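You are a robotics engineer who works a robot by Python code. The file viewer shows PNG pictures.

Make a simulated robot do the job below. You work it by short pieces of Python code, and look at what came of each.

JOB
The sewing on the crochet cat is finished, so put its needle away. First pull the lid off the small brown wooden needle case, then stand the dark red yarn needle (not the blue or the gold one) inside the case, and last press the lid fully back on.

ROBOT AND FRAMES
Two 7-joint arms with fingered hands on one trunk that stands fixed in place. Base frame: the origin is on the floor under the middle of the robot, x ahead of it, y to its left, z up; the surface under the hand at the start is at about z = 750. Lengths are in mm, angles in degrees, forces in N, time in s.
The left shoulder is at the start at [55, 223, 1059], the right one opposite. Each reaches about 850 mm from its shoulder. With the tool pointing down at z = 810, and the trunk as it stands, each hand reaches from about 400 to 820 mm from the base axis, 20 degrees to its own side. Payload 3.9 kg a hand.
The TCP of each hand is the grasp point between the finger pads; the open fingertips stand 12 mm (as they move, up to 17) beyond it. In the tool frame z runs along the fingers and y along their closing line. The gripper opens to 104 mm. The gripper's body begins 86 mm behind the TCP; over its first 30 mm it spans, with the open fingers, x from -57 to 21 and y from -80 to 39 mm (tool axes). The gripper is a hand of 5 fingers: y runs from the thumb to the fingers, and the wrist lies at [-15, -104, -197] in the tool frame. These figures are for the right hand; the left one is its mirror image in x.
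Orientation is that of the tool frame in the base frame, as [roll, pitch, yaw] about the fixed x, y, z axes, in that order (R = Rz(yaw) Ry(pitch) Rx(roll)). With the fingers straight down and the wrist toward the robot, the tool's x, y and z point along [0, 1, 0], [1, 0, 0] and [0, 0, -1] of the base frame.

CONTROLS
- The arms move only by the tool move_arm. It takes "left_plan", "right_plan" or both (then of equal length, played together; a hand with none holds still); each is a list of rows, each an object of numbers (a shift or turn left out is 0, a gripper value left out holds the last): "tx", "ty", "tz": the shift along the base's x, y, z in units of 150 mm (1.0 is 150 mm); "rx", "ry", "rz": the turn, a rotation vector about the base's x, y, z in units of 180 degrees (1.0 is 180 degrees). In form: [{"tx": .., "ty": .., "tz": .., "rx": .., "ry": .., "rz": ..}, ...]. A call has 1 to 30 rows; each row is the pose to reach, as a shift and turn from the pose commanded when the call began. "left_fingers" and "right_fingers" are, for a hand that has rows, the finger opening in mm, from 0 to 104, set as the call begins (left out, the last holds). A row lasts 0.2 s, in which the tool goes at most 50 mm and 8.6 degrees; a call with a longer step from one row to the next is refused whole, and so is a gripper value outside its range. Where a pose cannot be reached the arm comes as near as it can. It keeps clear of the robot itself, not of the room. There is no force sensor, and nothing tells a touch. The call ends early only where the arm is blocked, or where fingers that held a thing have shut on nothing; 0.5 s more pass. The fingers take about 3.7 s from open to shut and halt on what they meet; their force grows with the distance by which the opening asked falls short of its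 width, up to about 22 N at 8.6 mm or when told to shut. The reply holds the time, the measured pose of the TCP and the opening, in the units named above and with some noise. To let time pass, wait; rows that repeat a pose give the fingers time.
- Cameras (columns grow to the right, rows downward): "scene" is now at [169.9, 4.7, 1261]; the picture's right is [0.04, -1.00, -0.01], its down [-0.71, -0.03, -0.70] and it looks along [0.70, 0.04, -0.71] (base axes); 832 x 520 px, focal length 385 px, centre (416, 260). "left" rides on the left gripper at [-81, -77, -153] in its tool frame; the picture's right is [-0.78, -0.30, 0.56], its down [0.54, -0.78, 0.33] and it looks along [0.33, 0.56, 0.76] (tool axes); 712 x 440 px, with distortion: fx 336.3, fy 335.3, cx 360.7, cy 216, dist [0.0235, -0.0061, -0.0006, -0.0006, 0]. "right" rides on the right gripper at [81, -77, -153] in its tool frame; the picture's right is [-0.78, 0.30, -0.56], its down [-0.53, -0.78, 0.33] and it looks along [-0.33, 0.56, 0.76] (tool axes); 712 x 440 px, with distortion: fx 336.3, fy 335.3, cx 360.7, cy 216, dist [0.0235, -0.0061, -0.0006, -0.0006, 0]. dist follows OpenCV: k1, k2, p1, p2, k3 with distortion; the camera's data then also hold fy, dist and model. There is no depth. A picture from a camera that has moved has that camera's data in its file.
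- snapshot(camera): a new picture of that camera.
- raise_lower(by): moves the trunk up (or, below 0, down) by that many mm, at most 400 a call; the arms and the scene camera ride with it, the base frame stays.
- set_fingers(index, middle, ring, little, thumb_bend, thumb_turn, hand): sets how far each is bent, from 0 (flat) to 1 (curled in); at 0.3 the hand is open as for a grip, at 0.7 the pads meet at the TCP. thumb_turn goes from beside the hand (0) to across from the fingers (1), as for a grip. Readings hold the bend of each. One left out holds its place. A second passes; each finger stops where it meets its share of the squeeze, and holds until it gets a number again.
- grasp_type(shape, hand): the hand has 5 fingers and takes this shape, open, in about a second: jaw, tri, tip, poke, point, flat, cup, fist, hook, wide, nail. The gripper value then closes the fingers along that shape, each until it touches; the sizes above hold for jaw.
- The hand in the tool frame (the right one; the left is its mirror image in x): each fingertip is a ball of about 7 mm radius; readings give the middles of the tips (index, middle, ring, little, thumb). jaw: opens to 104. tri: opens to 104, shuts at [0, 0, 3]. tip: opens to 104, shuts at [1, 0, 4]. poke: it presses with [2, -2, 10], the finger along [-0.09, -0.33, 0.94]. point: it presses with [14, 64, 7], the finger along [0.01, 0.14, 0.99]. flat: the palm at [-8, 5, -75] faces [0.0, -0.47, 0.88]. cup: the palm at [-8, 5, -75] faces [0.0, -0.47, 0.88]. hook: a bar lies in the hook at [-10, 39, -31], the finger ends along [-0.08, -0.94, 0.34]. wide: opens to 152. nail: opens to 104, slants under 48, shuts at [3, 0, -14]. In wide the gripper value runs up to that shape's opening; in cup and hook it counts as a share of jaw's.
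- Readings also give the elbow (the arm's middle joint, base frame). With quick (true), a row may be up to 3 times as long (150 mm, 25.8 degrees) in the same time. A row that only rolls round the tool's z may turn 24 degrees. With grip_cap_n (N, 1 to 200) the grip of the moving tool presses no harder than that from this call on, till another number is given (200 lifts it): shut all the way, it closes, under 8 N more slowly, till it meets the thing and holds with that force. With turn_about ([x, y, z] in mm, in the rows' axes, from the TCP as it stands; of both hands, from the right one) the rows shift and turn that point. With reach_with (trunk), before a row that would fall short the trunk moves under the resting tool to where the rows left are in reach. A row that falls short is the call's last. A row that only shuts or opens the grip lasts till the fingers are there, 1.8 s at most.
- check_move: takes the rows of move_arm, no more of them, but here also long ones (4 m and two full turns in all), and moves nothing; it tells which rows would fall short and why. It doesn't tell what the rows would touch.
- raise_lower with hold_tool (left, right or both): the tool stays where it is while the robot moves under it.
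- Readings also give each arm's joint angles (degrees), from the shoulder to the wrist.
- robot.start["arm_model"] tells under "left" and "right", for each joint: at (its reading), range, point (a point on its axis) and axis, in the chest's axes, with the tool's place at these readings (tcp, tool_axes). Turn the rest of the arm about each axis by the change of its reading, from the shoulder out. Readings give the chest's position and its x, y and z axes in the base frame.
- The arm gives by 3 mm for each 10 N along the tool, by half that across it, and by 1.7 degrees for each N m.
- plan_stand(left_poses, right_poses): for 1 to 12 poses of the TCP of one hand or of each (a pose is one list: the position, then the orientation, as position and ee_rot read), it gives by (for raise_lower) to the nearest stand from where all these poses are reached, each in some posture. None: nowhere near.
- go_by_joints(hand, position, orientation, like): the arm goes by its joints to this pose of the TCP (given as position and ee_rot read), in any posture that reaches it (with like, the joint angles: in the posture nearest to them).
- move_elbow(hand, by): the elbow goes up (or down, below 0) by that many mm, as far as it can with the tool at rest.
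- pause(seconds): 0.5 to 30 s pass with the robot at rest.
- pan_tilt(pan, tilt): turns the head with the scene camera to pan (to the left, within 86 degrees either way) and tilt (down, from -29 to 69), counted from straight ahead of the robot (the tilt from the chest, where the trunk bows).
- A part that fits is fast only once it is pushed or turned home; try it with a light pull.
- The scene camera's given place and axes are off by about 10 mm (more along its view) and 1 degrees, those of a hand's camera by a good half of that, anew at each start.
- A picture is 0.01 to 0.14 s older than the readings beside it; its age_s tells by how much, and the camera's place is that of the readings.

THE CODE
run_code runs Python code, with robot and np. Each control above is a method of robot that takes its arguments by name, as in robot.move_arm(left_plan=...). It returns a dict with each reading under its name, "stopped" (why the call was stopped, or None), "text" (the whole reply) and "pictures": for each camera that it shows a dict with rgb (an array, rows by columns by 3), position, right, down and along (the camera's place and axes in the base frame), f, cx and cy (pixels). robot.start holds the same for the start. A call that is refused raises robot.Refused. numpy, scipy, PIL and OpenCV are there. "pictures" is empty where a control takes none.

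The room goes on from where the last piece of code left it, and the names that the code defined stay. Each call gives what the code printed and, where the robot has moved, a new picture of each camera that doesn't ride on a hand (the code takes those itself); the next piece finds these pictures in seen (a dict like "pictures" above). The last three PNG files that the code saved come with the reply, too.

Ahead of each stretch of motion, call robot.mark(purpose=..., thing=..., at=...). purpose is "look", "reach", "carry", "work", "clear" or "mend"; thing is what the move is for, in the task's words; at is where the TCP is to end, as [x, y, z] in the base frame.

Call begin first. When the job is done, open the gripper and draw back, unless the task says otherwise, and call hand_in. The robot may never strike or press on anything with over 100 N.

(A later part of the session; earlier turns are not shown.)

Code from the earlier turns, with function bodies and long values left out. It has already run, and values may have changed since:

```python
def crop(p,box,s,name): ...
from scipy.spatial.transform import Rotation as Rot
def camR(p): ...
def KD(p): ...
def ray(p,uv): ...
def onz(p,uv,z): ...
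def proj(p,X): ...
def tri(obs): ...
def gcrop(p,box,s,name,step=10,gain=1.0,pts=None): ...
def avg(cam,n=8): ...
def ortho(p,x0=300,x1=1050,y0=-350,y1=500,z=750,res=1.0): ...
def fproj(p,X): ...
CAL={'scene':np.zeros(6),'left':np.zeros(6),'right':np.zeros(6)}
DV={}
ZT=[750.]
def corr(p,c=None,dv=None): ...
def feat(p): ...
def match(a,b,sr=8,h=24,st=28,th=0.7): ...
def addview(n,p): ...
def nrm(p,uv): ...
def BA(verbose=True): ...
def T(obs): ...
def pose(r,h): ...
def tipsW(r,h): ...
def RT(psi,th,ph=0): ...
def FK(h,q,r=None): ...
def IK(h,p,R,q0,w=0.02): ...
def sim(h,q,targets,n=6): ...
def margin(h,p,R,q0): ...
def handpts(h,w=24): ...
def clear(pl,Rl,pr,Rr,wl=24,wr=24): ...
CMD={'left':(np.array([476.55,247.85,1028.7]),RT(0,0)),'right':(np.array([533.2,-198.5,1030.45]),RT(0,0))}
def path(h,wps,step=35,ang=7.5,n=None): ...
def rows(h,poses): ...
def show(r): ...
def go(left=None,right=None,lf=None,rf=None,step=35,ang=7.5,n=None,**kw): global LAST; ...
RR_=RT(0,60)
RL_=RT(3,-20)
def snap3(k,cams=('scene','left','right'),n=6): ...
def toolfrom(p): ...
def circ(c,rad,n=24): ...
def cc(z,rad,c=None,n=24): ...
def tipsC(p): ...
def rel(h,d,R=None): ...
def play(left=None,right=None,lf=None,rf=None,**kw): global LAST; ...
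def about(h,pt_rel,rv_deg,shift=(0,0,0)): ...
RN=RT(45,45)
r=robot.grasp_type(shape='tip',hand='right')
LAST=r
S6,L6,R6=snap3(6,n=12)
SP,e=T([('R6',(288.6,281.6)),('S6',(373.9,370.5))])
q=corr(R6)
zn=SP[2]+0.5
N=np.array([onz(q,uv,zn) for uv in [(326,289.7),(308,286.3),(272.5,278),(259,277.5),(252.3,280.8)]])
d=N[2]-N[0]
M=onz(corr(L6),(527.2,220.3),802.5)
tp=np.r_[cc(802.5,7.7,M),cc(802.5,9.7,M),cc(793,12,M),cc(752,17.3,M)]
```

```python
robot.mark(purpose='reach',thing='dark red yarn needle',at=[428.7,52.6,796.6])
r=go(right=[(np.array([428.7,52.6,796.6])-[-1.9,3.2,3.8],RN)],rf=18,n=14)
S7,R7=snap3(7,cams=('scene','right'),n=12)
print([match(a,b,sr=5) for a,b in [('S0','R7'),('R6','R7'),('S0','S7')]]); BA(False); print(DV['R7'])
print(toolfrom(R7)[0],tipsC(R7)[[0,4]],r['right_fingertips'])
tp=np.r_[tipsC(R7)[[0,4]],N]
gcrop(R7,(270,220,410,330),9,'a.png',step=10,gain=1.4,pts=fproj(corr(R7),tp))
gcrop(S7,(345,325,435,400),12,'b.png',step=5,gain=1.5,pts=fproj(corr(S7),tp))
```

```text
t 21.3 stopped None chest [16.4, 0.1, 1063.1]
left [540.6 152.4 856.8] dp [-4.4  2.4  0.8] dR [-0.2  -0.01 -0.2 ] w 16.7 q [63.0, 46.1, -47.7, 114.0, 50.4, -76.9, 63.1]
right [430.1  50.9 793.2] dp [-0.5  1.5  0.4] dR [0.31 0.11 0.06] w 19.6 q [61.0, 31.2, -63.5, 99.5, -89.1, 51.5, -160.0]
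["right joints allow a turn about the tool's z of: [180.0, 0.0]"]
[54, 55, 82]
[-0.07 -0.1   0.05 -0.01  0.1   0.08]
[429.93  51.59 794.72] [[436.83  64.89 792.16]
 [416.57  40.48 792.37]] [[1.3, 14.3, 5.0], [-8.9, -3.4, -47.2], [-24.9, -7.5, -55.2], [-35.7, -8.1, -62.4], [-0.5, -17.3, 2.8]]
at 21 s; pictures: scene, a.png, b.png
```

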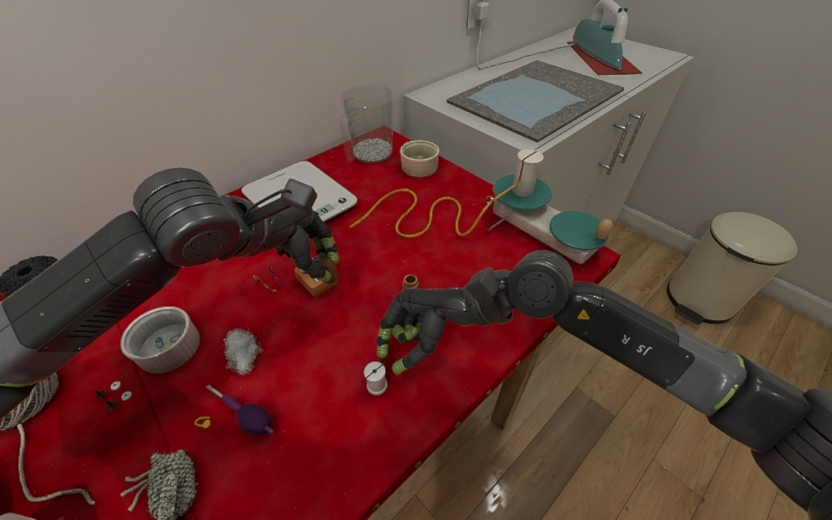

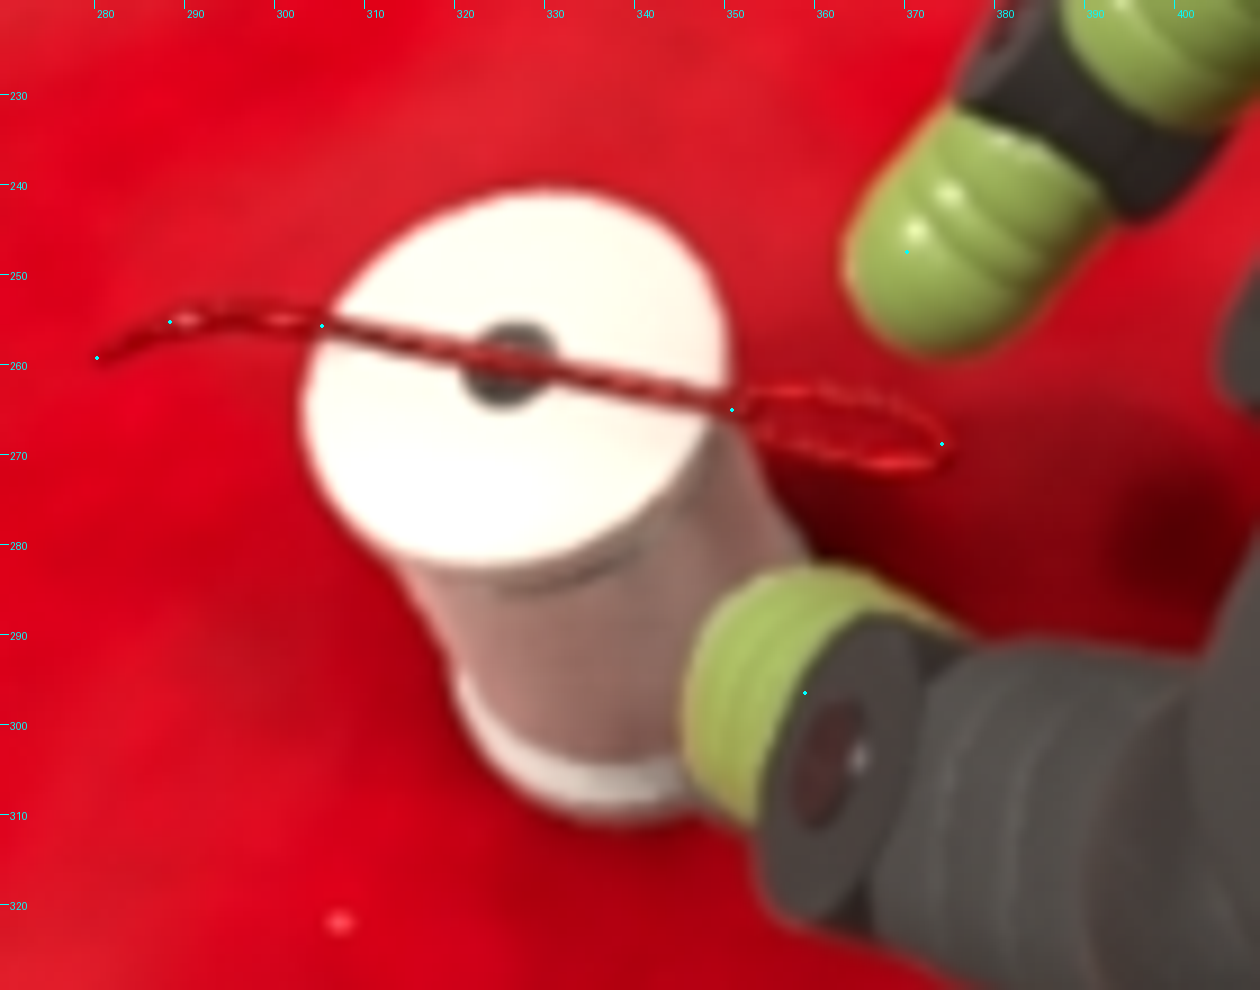

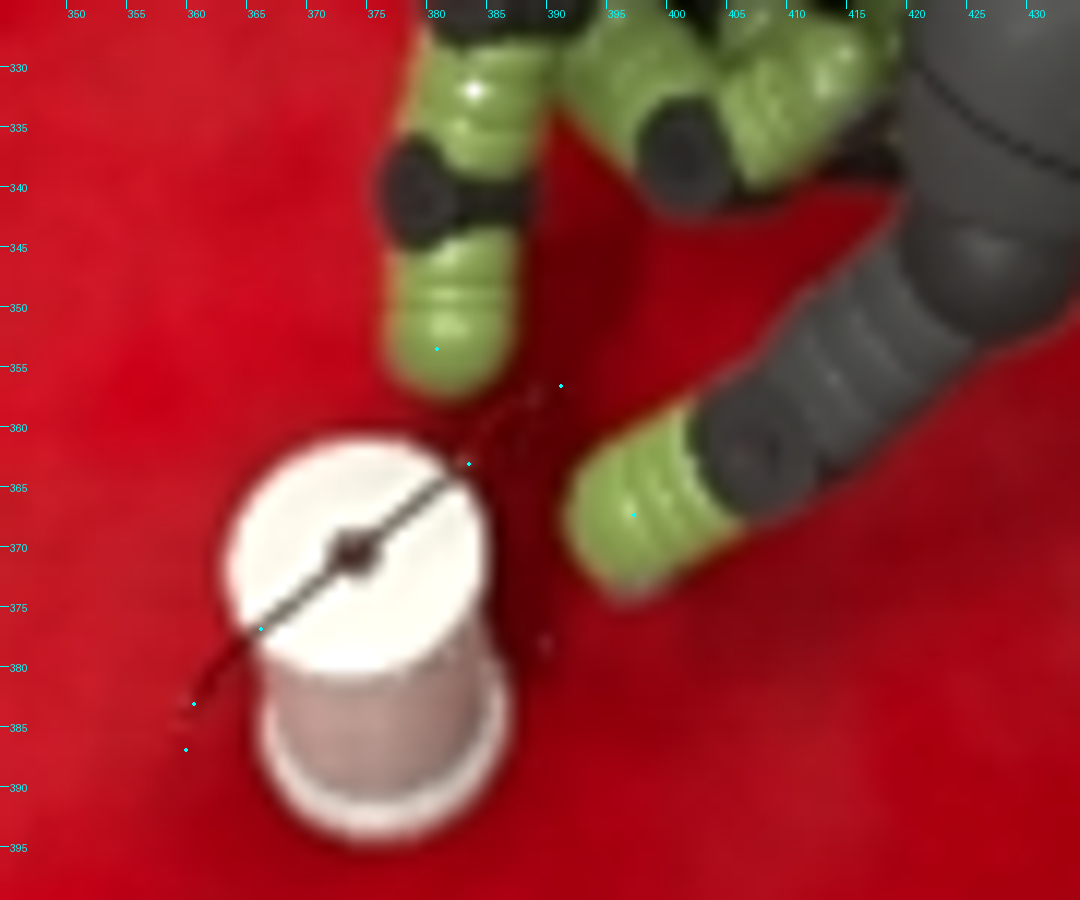

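```python
SP,e=T([('R6',(288.6,281.6)),('S6',(373.9,370.5)),('R7',(326.1,260.0)),('S7',(373.8,370.5))]); print('spool',SP,e)
E,e=T([('R6',(326,289.7)),('S6',(391.7,356.2)),('R7',(375,269.3))]);print('eye',E,e)
I_,e=T([('R7',(374.6,247.6)),('S7',(381.8,352.4))]);print(I_,e)
T_,e=T([('R7',(360,297)),('S7',(397.5,367.4))]);print(T_,e)
u=np.array([.712,-.702,0]);v=np.array([.702,.712,0])
for n_,p in [('eye',E),('I',I_),('T',T_),('Ir',tipsC(R7)[0]),('Tr',tipsC(R7)[4]),('tcp',toolfrom(R7)[0])]: print(n_,round((p-SP)@u,1),round((p-SP)@v,1),round(p[2],1))
# needle line height from the two line views
def plane(p,a,b):
    o,d1=ray(corr(p),a);_,d2=ray(corr(p),b);n=np.cross(d1,d2);n/=np.linalg.norm(n);return n,n@o
pl=[plane(R7,(307,255.8),(348,263.9)),plane(S7,(365.5,377.3),(381.5,364.6))]
for s in [0,10,23]:
    print(np.linalg.solve([pl[0][0],pl[1][0],u],[pl[0][1],pl[1][1],u@SP+s]))
```

```text
spool [410.36  71.45 793.26] [np.float64(0.2), np.float64(0.2), np.float64(0.3), np.float64(0.3)]
eye [431.64  49.07 795.1 ] [np.float64(0.2), np.float64(0.1), np.float64(0.2)]
[439.14  63.91 791.39] [np.float64(0.0), np.float64(0.0)]
[416.99  40.33 791.54] [np.float64(0.0), np.float64(0.0)]
eye 30.9 -1.0 795.1
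I 25.8 14.8 791.4
T 26.6 -17.5 791.5
Ir 23.4 13.9 792.2
Tr 26.2 -17.7 792.4
tcp 27.9 -0.4 794.7
[410.51  71.6  792.87]
[417.01  63.94 794.48]
[425.45  53.98 796.58]
at 21 s; pictures: none, as the robot has not moved
```

```python
robot.mark(purpose='reach',thing='dark red yarn needle',at=[428.3,53.6,796.8])
a=rel('right',-2.5*u+0.3*v+[0,0,2.1])
r=play(right=[a]*2,rf=13)
S8,R8=snap3(8,cams=('scene','right'),n=12)
print([match(a,b,sr=5) for a,b in [('S0','R8'),('R7','R8'),('S0','S8')]]); BA(False); print(DV['R8'])
def uvz(p): return np.array([(p-SP)@u,(p-SP)@v,p[2]])
print(uvz(toolfrom(R8)[0]),uvz(tipsC(R8)[0]),uvz(tipsC(R8)[4]),r['right_fingertips'])
tp=np.r_[tipsC(R8)[[0,4]],N]
gcrop(R8,(270,220,410,330),9,'a.png',step=10,gain=1.4,pts=fproj(corr(R8),tp))
gcrop(S8,(345,325,435,400),12,'b.png',step=5,gain=1.5,pts=fproj(corr(S8),tp))
```

```text
t 22.2 stopped None chest [16.4, -0.0, 1063.1]
left [540.6 152.3 856.8] dp [-4.4  2.3  0.8] dR [-0.1  -0.01 -0.2 ] w 16.7 q [63.0, 46.1, -47.7, 114.0, 50.4, -76.9, 63.1]
right [427.8  50.5 796.3] dp [-1.23 -0.87  1.4 ] dR [0.24 0.04 0.06] w 16.9 q [61.2, 31.2, -63.5, 100.1, -89.5, 51.5, -159.2]
["right joints allow a turn about the tool's z of: [190.0, 0.0]"]
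[56, 80, 81]
[-0.16 -0.59 -0.35 -0.07 -0.02  0.11]
[ 25.84  -0.54 796.08] [ 23.2    8.48 795.56] [ 24.65 -11.33 796.45] [[1.5, 9.0, 2.3], [-8.4, -4.1, -47.7], [-25.2, -7.6, -55.6], [-36.9, -8.2, -62.4], [1.1, -10.8, 0.5]]
at 22 s; pictures: scene, a.png, b.png
```

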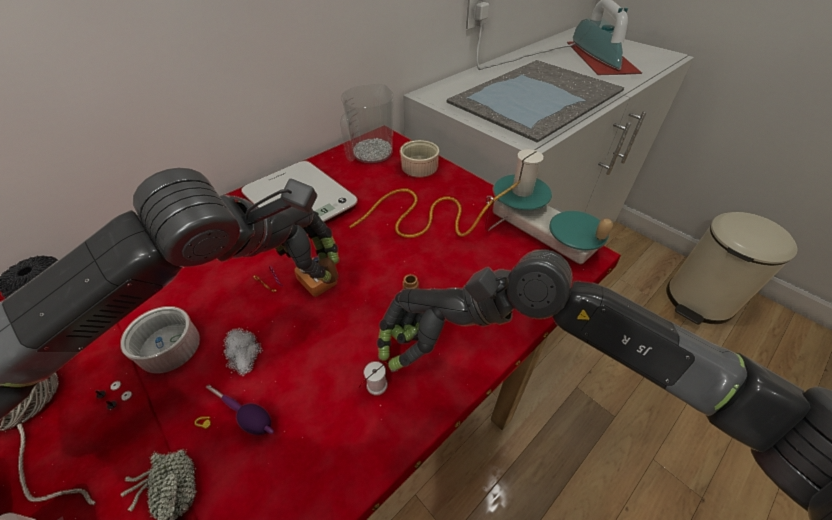

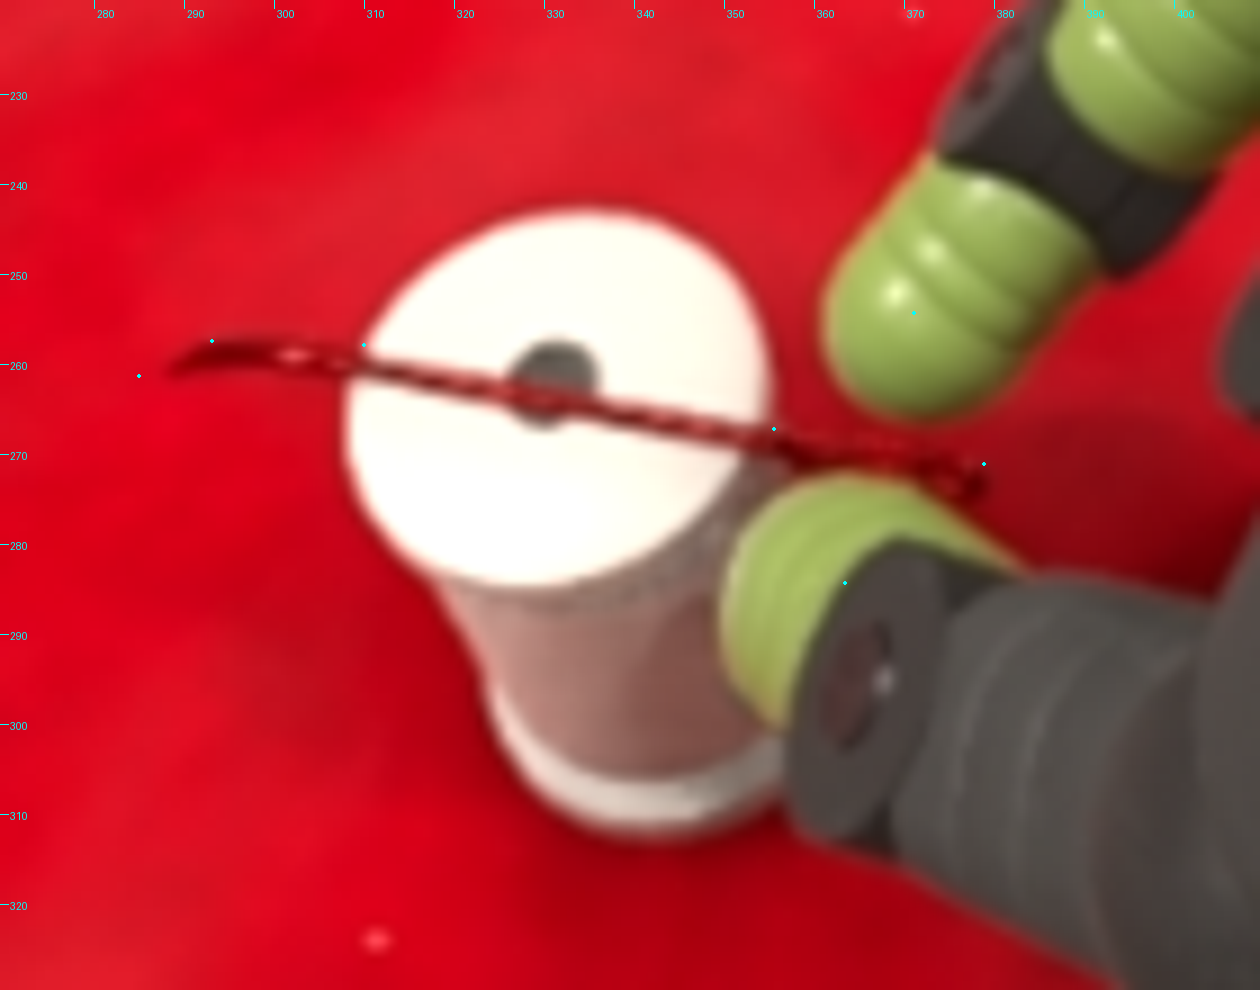

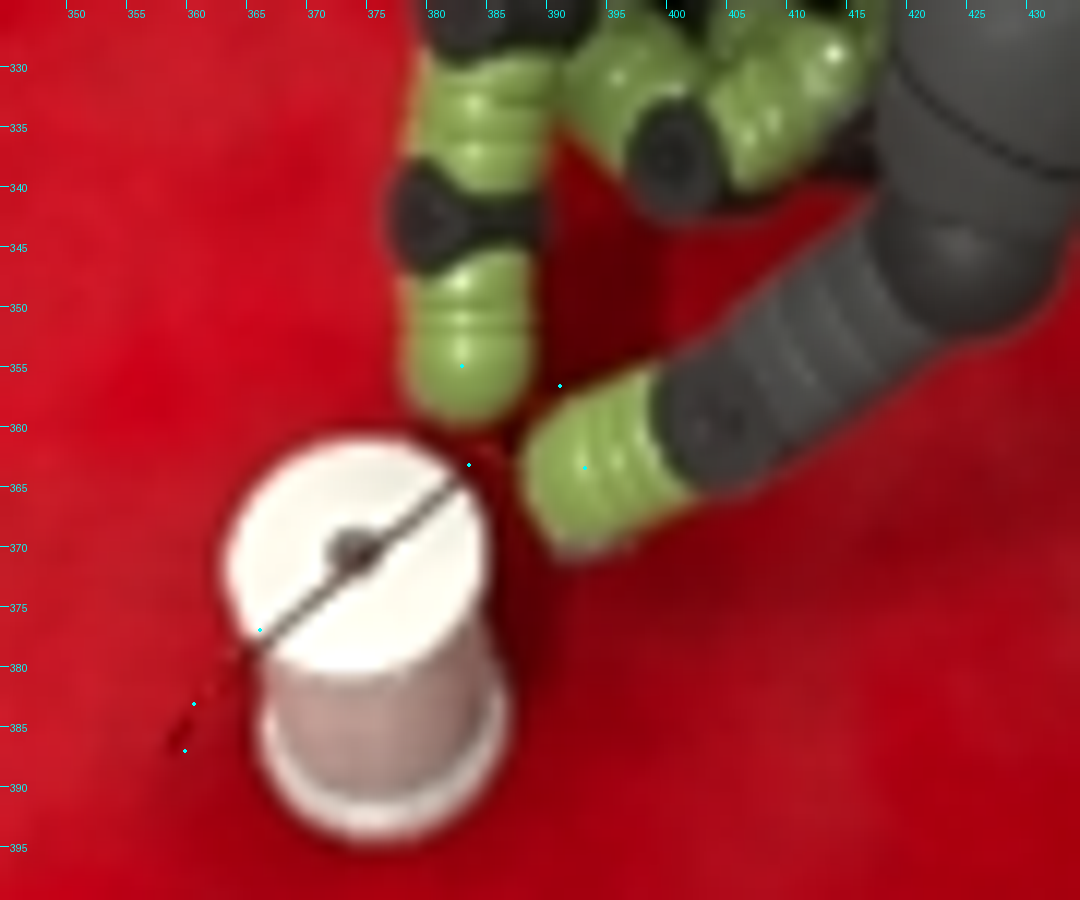

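```python
print(LAST['text'])
I_,e=T([('R8',(372.3,255)),('S8',(383.4,354.4))]);print(uvz(I_),e)
T_,e=T([('R8',(364,286.7)),('S8',(393.8,363.8))]);print(uvz(T_),e)
X_,e=T([('R8',(288.5,261)),('S8',(358.7,386.8))]);print(uvz(X_),e)
print([uvz(onz(corr(R8),uv,794.1)) for uv in [(311,260.3),(351,268),(378.5,273.5)]])
R8b=avg('right',12)
gcrop(R8b,(335,245,400,300),18,'a.png',step=10,gain=2.2)
```

```text
t: 22.2
left_position: [540.6, 152.3, 856.8]
left_ee_rot: [180.0, 20.1, 92.8]
left_width: 16.7
left_shape: tri
left_bend: [0.67, 0.66, 1.0, 1.0, 0.61, 1.0]
left_fingertips: [[-9.6, 11.6, 2.6], [9.1, 13.1, 2.5], [25.5, -3.9, -66.0], [37.0, -7.1, -71.0], [0.3, -18.7, 4.0]]
left_joint angles: [63.0, 46.1, -47.7, 114.0, 50.4, -76.9, 63.1]
left_elbow: [254.7, 449.5, 928.1]
right_position: [427.8, 50.5, 796.3]
right_ee_rot: [179.8, -45.2, 135.2]
right_width: 16.9
right_shape: tip
right_bend: [0.7, 0.93, 0.96, 0.97, 0.64, 1.0]
right_fingertips: [[1.5, 9.0, 2.3], [-8.4, -4.1, -47.7], [-25.2, -7.6, -55.6], [-36.9, -8.2, -62.4], [1.1, -10.8, 0.5]]
right_joint angles: [61.2, 31.2, -63.5, 100.1, -89.5, 51.5, -159.2]
right_elbow: [289.7, -377.5, 885.0]
right joints allow a turn about the tool's z of: [190.0, 0.0]
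trunk travel left (down, up): [-182.0, 209.0]
chest position: [16.4, -0.0, 1063.1]
chest axes: [[0.9874, -0.0001, -0.1585], [0.0, 1.0, -0.0006], [0.1585, 0.0006, 0.9874]]
head pan, tilt: [2.6, 36.1]
[ 24.08   8.49 795.62] [np.float64(0.3), np.float64(0.3)]
[ 25.16 -12.11 795.78] [np.float64(0.2), np.float64(0.2)]
[-28.17  -3.08 790.17] [np.float64(0.3), np.float64(0.3)]
[array([-11.92,  -1.96, 794.1 ]), array([ 13.82,  -1.94, 794.1 ]), array([ 30.44,  -2.04, 794.1 ])]
at 22 s; pictures: a.png
```

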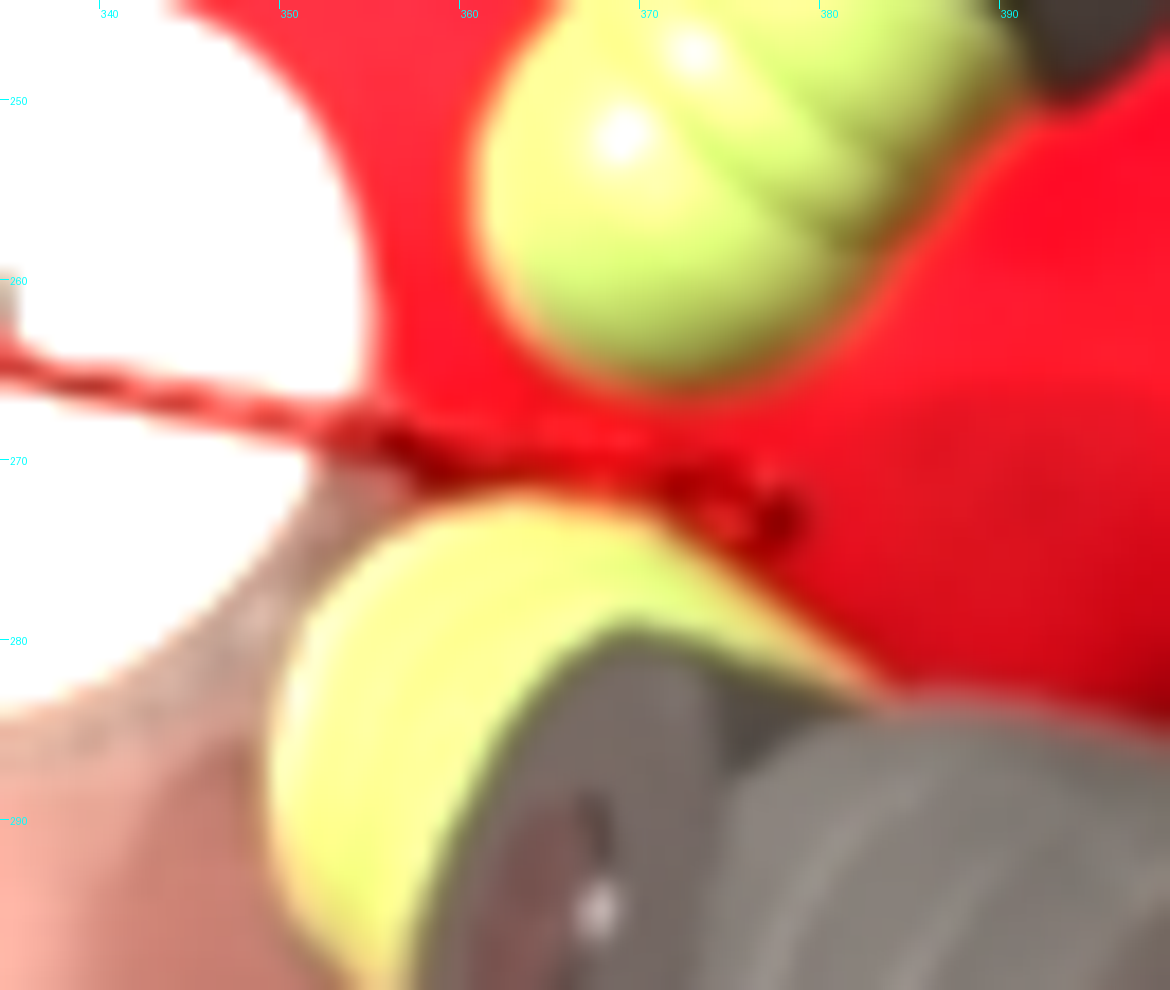

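```python
a=rel('right',-0.8*u+[0,0,-1.0])
r=play(right=[a]*5,rf=0,grip_cap_n=6)
S9,R9=snap3(9,cams=('scene','right'),n=12)
print(uvz(toolfrom(R9)[0]),uvz(tipsC(R9)[0]),uvz(tipsC(R9)[4]),r['right_fingertips'])
gcrop(R9,(270,220,410,330),9,'a.png',step=10,gain=1.4)
gcrop(S9,(345,325,435,400),12,'b.png',step=5,gain=1.5)
```

```text
t 23.8 stopped None chest [16.4, -0.0, 1063.1]
left [540.6 152.3 856.8] dp [-4.4  2.3  0.8] dR [-0.2  -0.01 -0.2 ] w 16.7 q [63.0, 46.1, -47.7, 114.0, 50.4, -76.9, 63.1]
right [428.7  52.9 794.9] dp [0.24 0.97 1.  ] dR [0.31 0.11 0.06] w 0.1 q [61.1, 31.1, -63.6, 100.0, -89.6, 51.4, -159.3]
["right joints allow a turn about the tool's z of: [190.0, 0.0]"]
[ 24.83  -0.4  795.2 ] [ 19.54   3.03 793.89] [ 22.65  -7.58 793.23] [[2.8, 3.4, 4.7], [-9.2, -3.6, -53.7], [-25.0, -7.4, -61.3], [-36.3, -7.2, -66.6], [0.1, -7.2, 2.9]]
at 24 s; pictures: scene, a.png, b.png
```

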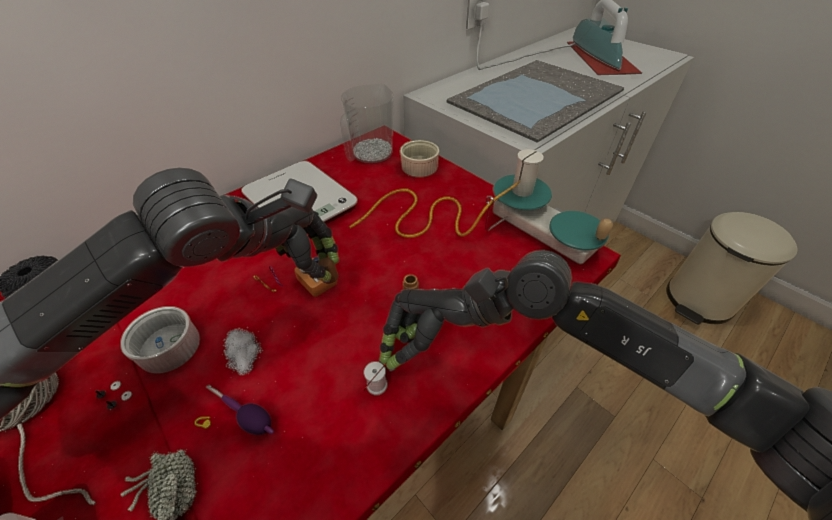

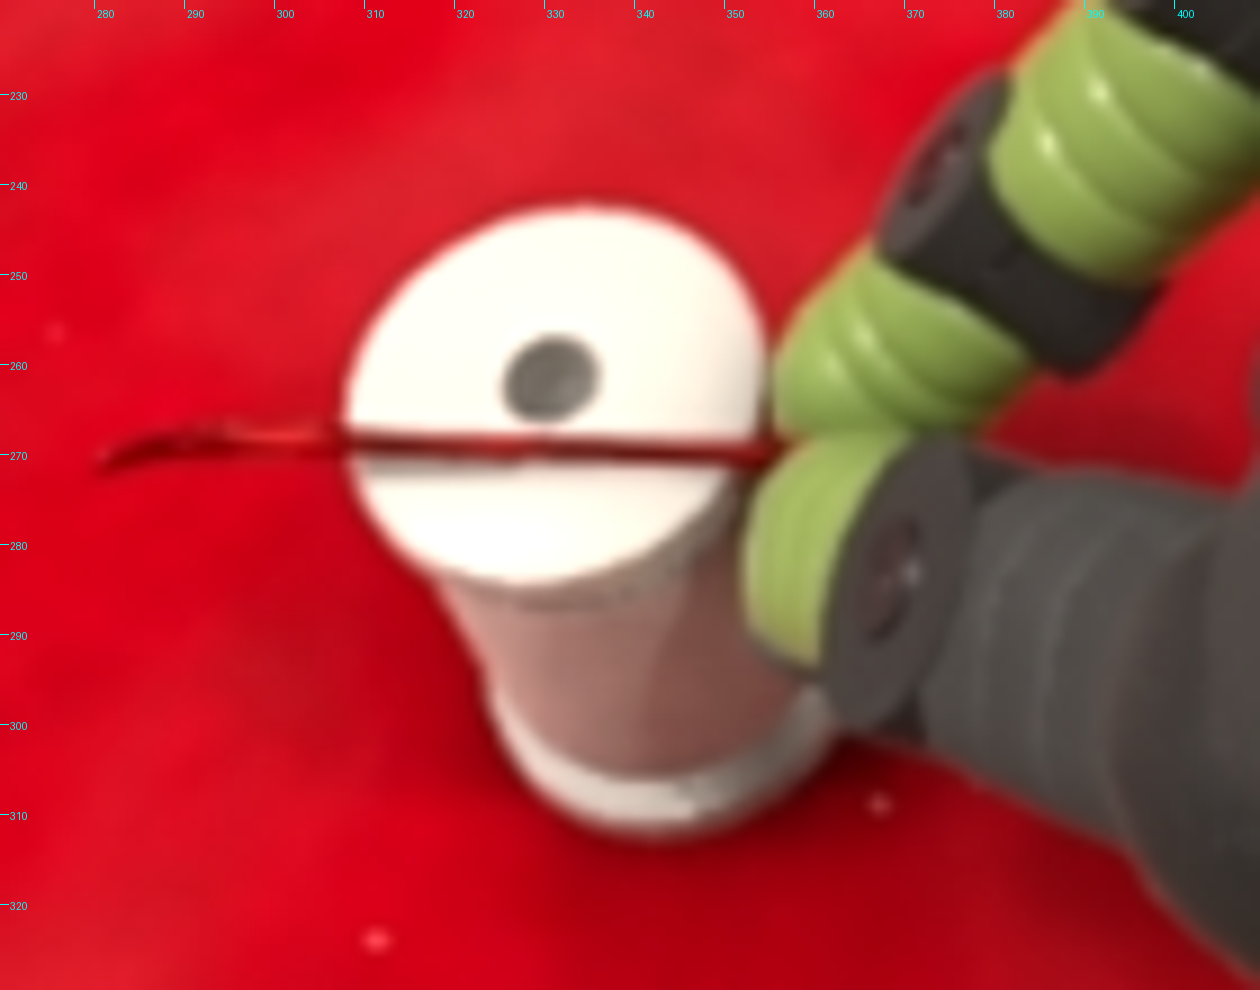

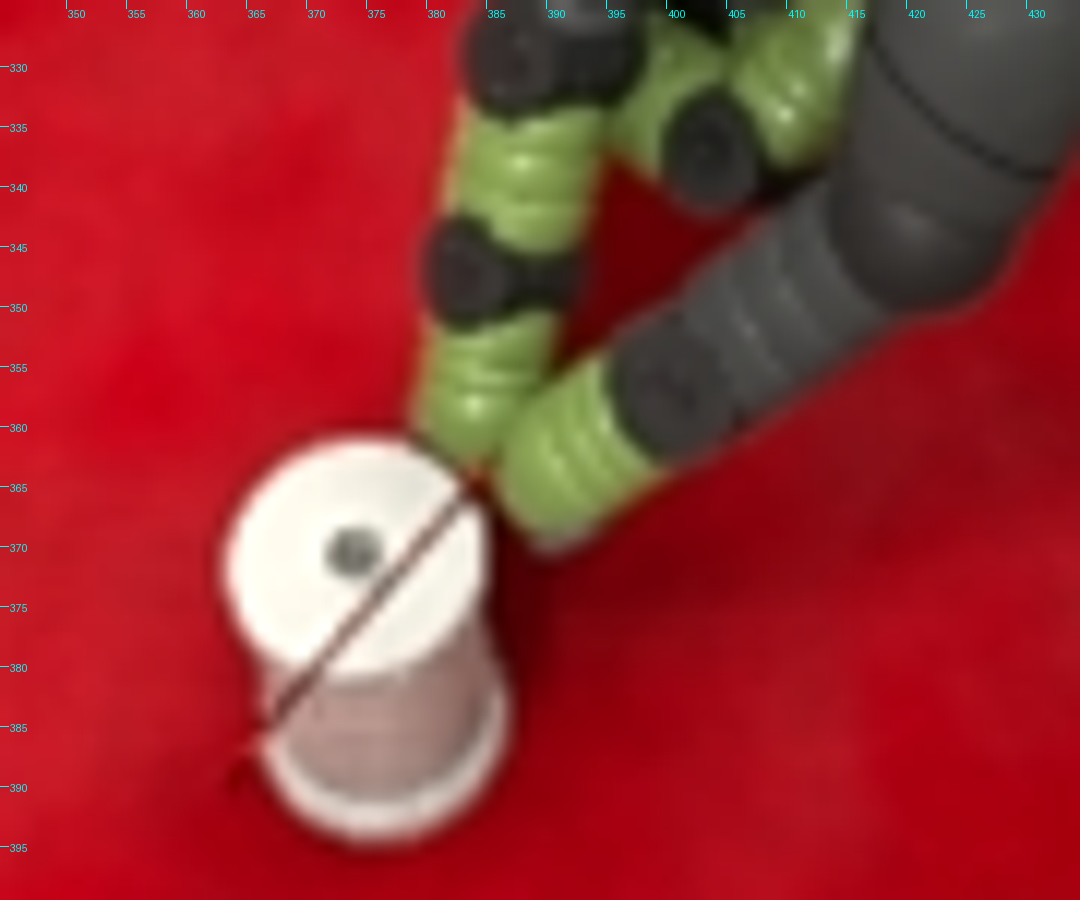

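```python
robot.mark(purpose='carry',thing='dark red yarn needle',at=[431,50,840])
r=play(right=[rel('right',s*u+[0,0,z]) for s,z in [(1,4),(2,12),(3,20),(3,29),(3,38),(3,45)]])
S10,R10=snap3(10,cams=('scene','right'),n=12)
print([match(a,b,sr=5) for a,b in [('S0','R10'),('R7','R10'),('S0','S10')]]); BA(False); print(DV['R10'])
print(r['right_fingertips'])
gcrop(R10,(260,220,410,350),8,'a.png',step=10,gain=1.4)
gcrop(S10,(335,305,435,400),10,'b.png',step=5,gain=1.7)
```

```text
t 25.5 stopped None chest [16.5, -0.0, 1063.1]
left [540.6 152.3 856.8] dp [-4.4  2.3  0.8] dR [-0.1  -0.01 -0.2 ] w 17.3 q [63.0, 46.1, -47.7, 114.0, 50.4, -76.9, 63.1]
right [430.7  52.2 841.9] dp [0.1  2.38 3.  ] dR [0.24 0.04 0.06] w 0.1 q [65.6, 31.4, -61.8, 102.7, -88.5, 54.7, -153.9]
["right joints allow a turn about the tool's z of: [180.0, -10.0]"]
[47, 69, 80]
[0.8  0.05 0.02 0.   0.14 0.05]
[[2.8, 3.4, 4.7], [-9.5, -2.9, -58.0], [-25.6, -4.2, -65.7], [-37.0, -6.1, -71.0], [-0.2, -6.7, 1.9]]
at 26 s; pictures: scene, a.png, b.png
```

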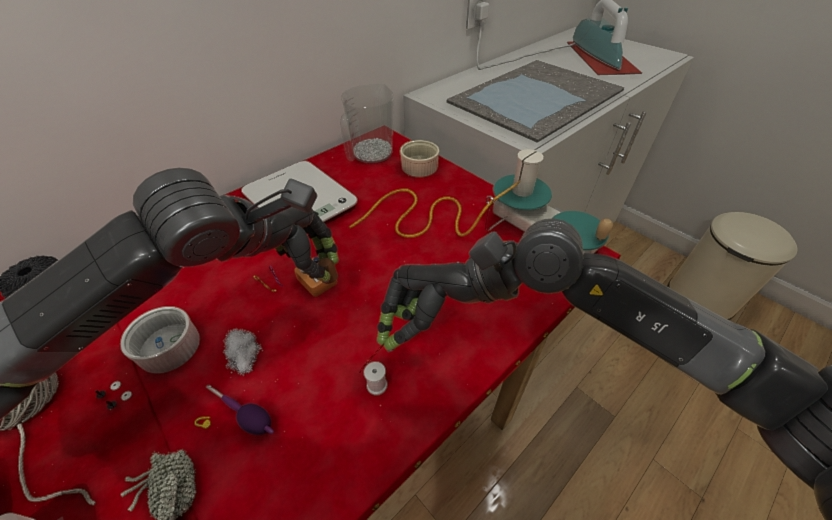

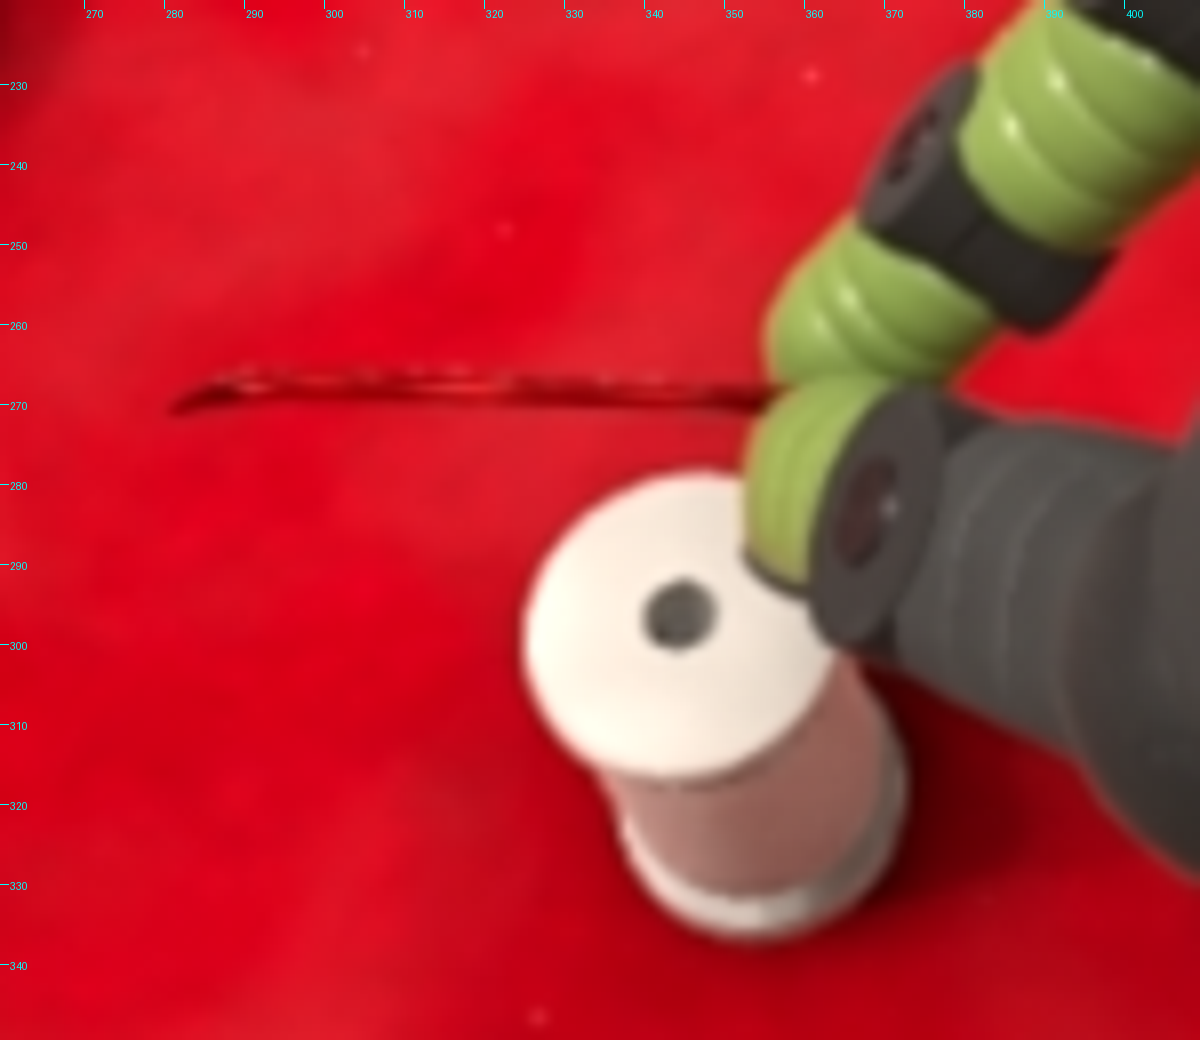

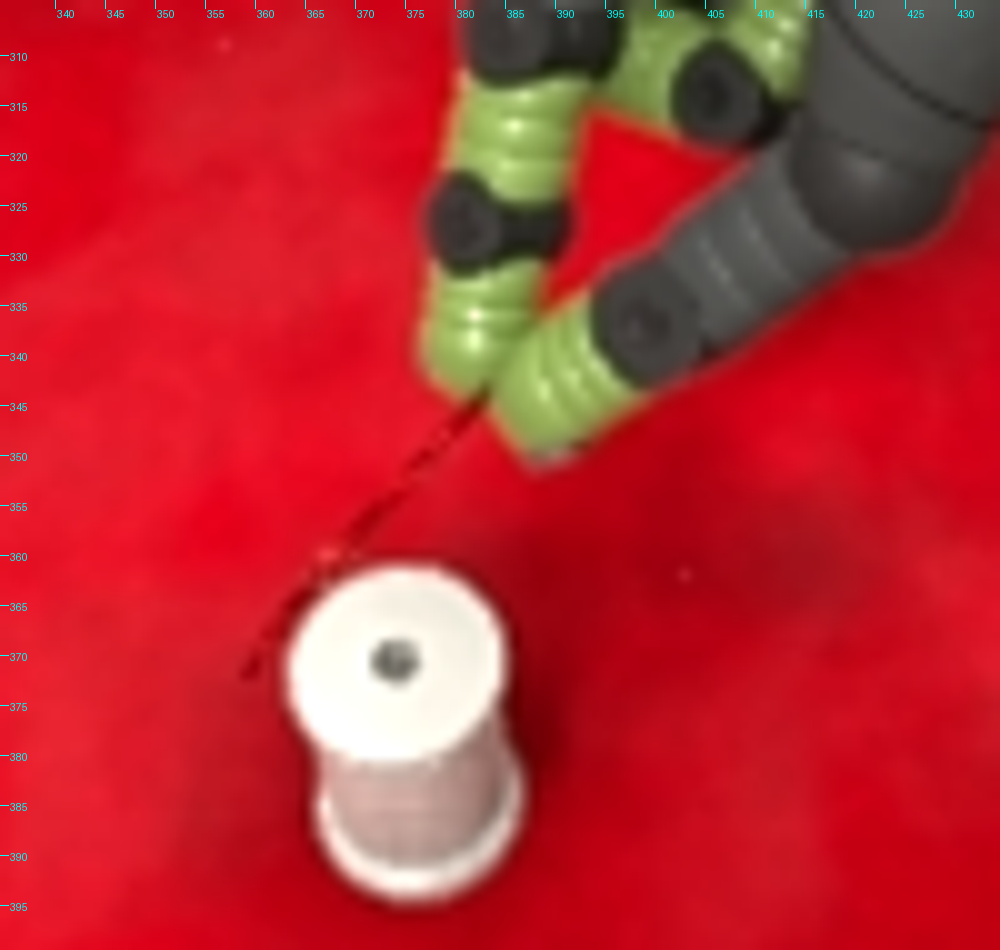

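```python
def toolC(p):
    # tool pose including the per-view correction
    q=corr(p,np.zeros(6)); return toolfrom(q)
t,R=toolC(R10)
tip,e=T([('R10',(280.7,271)),('S10',(359,372.5))]); print(tip,e)
root,e=T([('R10',(355,269.4)),('S10',(382.7,344.3))]); print(root,e)
tipT=(tip-t)@R; rootT=(root-t)@R; pin=np.array([1.5,-2.,3.5]); print(tipT,rootT)
nT=(tipT-pin);print(np.linalg.norm(nT)); nT/=np.linalg.norm(nT); print(nT,np.degrees(np.arctan2(nT[2],nT[0])),np.degrees(np.arcsin(nT[1])))
def align(Rb,n,target=(0,0,-1),frac=1):
    a=Rb@n; ax=np.cross(a,target); ang=np.arctan2(np.linalg.norm(ax),a@np.array(target)); return Rot.from_rotvec(ax/np.linalg.norm(ax)*ang*frac).as_matrix()@Rb
qn=np.array(LAST['right_joint angles'])
for ps in [30,45,60,75,90,105]:
    Ri=align(RT(ps,-48),nT); tcp=np.array([566.2,30,812])-Ri@tipT
    print(ps,tcp,margin('right',tcp,Ri,qn),round(np.degrees(Rot.from_matrix(Ri@RN.T).magnitude())),clear(CMD['left'][0],RL_,tcp-[0,0,45],Ri,17,0),'cam',tcp+Ri@[81,-77,-153])
```

```text
[382.81  82.11 840.13] [np.float64(0.1), np.float64(0.1)]
[421.17  57.04 842.51] [np.float64(0.1), np.float64(0.1)]
[ 35.49 -12.32  39.55] [ 5.59 -2.94  6.04]
50.61526828635041
[ 0.67 -0.2   0.71] 46.685973806556035 -11.762741624299021
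30 [566.62  31.75 866.52] (array([ 111.,   -0., -114.,   96., -141.,   87., -112.]), 0.0, array([ 376., -202., 1119.]), array([389.,  74., 996.])) 92 (np.float64(34.3), array([-8., 16.,  3.]), array([  8.,  20., -85.]), 'cam', 47, 'zmin', 807) cam [410.39 131.63 905.41]
45 [566.16  31.8  866.52] (array([ 110.,    8., -113.,  104., -151.,   76., -119.]), 0.1, array([ 376., -252., 1114.]), array([384.,  27., 996.])) 89 (np.float64(43.7), array([ -1., -25., -19.]), array([  8.,  20., -85.]), 'cam', 70, 'zmin', 807) cam [389.39  87.84 905.41]
60 [565.69  31.72 866.52] (array([ 115.,   14., -120.,  109., -157.,   59., -120.]), 0.0, array([ 366., -286., 1139.]), array([391., -20., 996.])) 88 (np.float64(55.2), array([-8., 16.,  3.]), array([ 10.,  30., -48.]), 'cam', 93, 'zmin', 807) cam [380.45  40.1  905.41]
75 [565.27  31.53 866.52] (array([  98.,   28., -100.,  110., -157.,   47., -151.]), 0.0, array([ 353., -357., 1047.]), array([410., -64., 996.])) 90 (np.float64(60.9), array([-8., 16.,  3.]), array([ -9.,  37., -33.]), 'cam', 117, 'zmin', 807) cam [384.16  -8.32 905.41]
90 [564.9   31.24 866.52] (array([ 106.,   31., -111.,  107., -152.,   23., -156.]), 0.0, array([ 344., -374., 1088.]), array([ 439., -101.,  996.])) 93 (np.float64(65.0), array([-8., 16.,  3.]), array([ -9.,  37., -33.]), 'cam', 140, 'zmin', 807) cam [400.28 -54.13 905.41]
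105 [564.62  30.86 866.52] (array([ 116.,   28., -124.,   99., -150.,   -3., -159.]), 0.0, array([ 341., -364., 1131.]), array([ 478., -130.,  996.])) 98 (np.float64(71.8), array([-8., 16.,  3.]), array([ -9.,  37., -33.]), 'cam', 162, 'zmin', 807) cam [427.71 -94.2  905.41]
at 26 s; pictures: none, as the robot has not moved
```

```python
Ri=align(RT(78,-48),nT); off=np.array([0,2,3.])
tcp=np.array([566.2,30,816])-Ri@tipT-off
Rm=Rot.from_rotvec(Rot.from_matrix(Ri@RN.T).as_rotvec()*0.65).as_matrix()@RN
pm=CMD['right'][0]+(tcp-CMD['right'][0])*0.62; pm[2]=874
WP=[(pm,Rm),(tcp,Ri)]
pp=path('right',WP,35,7.5); print(len(pp)); print(np.array([p+R@tipT for p,R in pp]))
print([clear(CMD['left'][0],RL_,p,R,17,0)[0] for p,R in pp])
print(robot.check_move(right_plan=rows('right',pp+[(tcp-[0,0,50],Ri)]))['text'])
```

```text
14
[[389.23  77.27 834.91]
 [399.5   74.31 832.72]
 [410.5   71.09 830.69]
 [422.21  67.62 828.91]
 [434.6   63.93 827.47]
 [447.64  60.06 826.44]
 [461.27  56.04 825.91]
 [475.45  51.91 825.94]
 [490.17  47.69 826.31]
 [506.6   43.24 822.06]
 [523.37  38.81 818.53]
 [540.39  34.41 815.74]
 [557.57  30.11 813.72]
 [566.2   28.   813.  ]]
[np.float64(87.4), np.float64(83.7), np.float64(81.2), np.float64(79.8), np.float64(78.2), np.float64(75.0), np.float64(70.4), np.float64(66.8), np.float64(64.5), np.float64(67.8), np.float64(72.5), np.float64(75.1), np.float64(75.1), np.float64(74.2)]
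every row is in reach
right fingertips at the last pose, as now bent (base frame): [[567.0, 34.0, 816.0], [529.0, 25.0, 866.0], [534.0, 19.0, 882.0], [538.0, 14.0, 893.0], [564.0, 23.0, 816.0]]
at 26 s; pictures: scene
```

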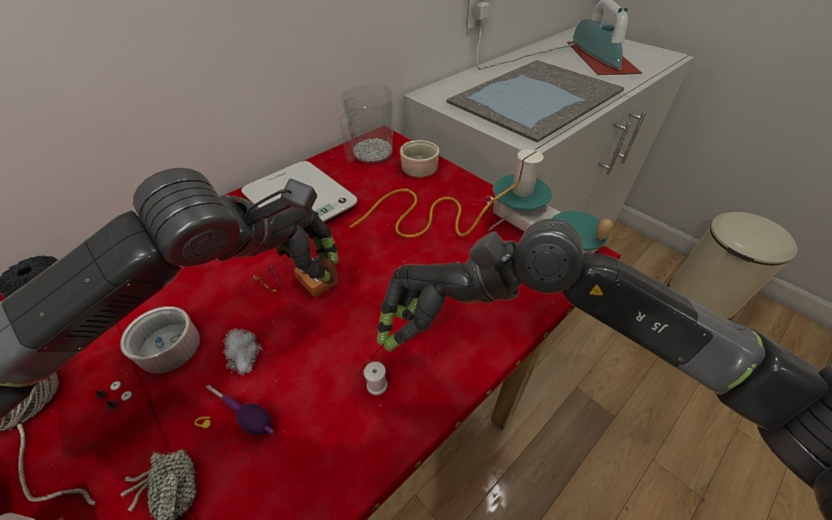

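```python
pm[2]=882
robot.mark(purpose='carry',thing='dark red yarn needle',at=[float(x) for x in tcp+off])
r=go(right=[(pm,Rm),(tcp,Ri)],ang=7)
S11,L11,R11=snap3(11,n=12)
print([match(a,b,sr=5) for a,b in [('S0','R11'),('R1','R11'),('L6','L11'),('S0','L11')]]); BA(False); print(DV['R11'],DV['L11'])
t,R=toolC(R11); print(t,t+R@tipT,r['right_fingertips'])
tp=np.r_[[t+R@tipT],cc(802.5,8,M)]
gcrop(R11,(200,200,410,350),6,'a.png',step=10,gain=1.6,pts=fproj(corr(R11),tp))
gcrop(L11,(470,100,640,280),6,'b.png',step=10,gain=1.3,pts=fproj(corr(L11),tp))
```

```text
t 28.9 stopped None chest [16.3, 0.1, 1063.8]
left [540.6 152.3 857.2] dp [-4.4  2.3  1.2] dR [-0.2  -0.01 -0.2 ] w 17.4 q [63.0, 46.1, -47.7, 114.0, 50.3, -76.8, 63.1]
right [565.9  30.1 868.2] dp [0.71 0.62 0.68] dR [-0.05  0.01  0.12] w 0.1 q [91.7, 29.8, -92.4, 110.5, -153.6, 45.6, -161.8]
["right joints allow a turn about the tool's z of: [10.0, -30.0]"]
[26, 15, 32, 33]
[-0.24  0.22 -0.33 -0.06 -0.05 -0.  ] [-0.31  0.39 -0.42 -0.02 -0.07  0.02]
[565.13  32.04 869.46] [566.13  30.45 814.93] [[2.8, 3.4, 4.7], [-9.5, -2.9, -58.0], [-25.6, -4.2, -65.7], [-37.0, -6.1, -71.0], [-0.3, -7.2, 3.2]]
at 29 s; pictures: scene, a.png, b.png
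```

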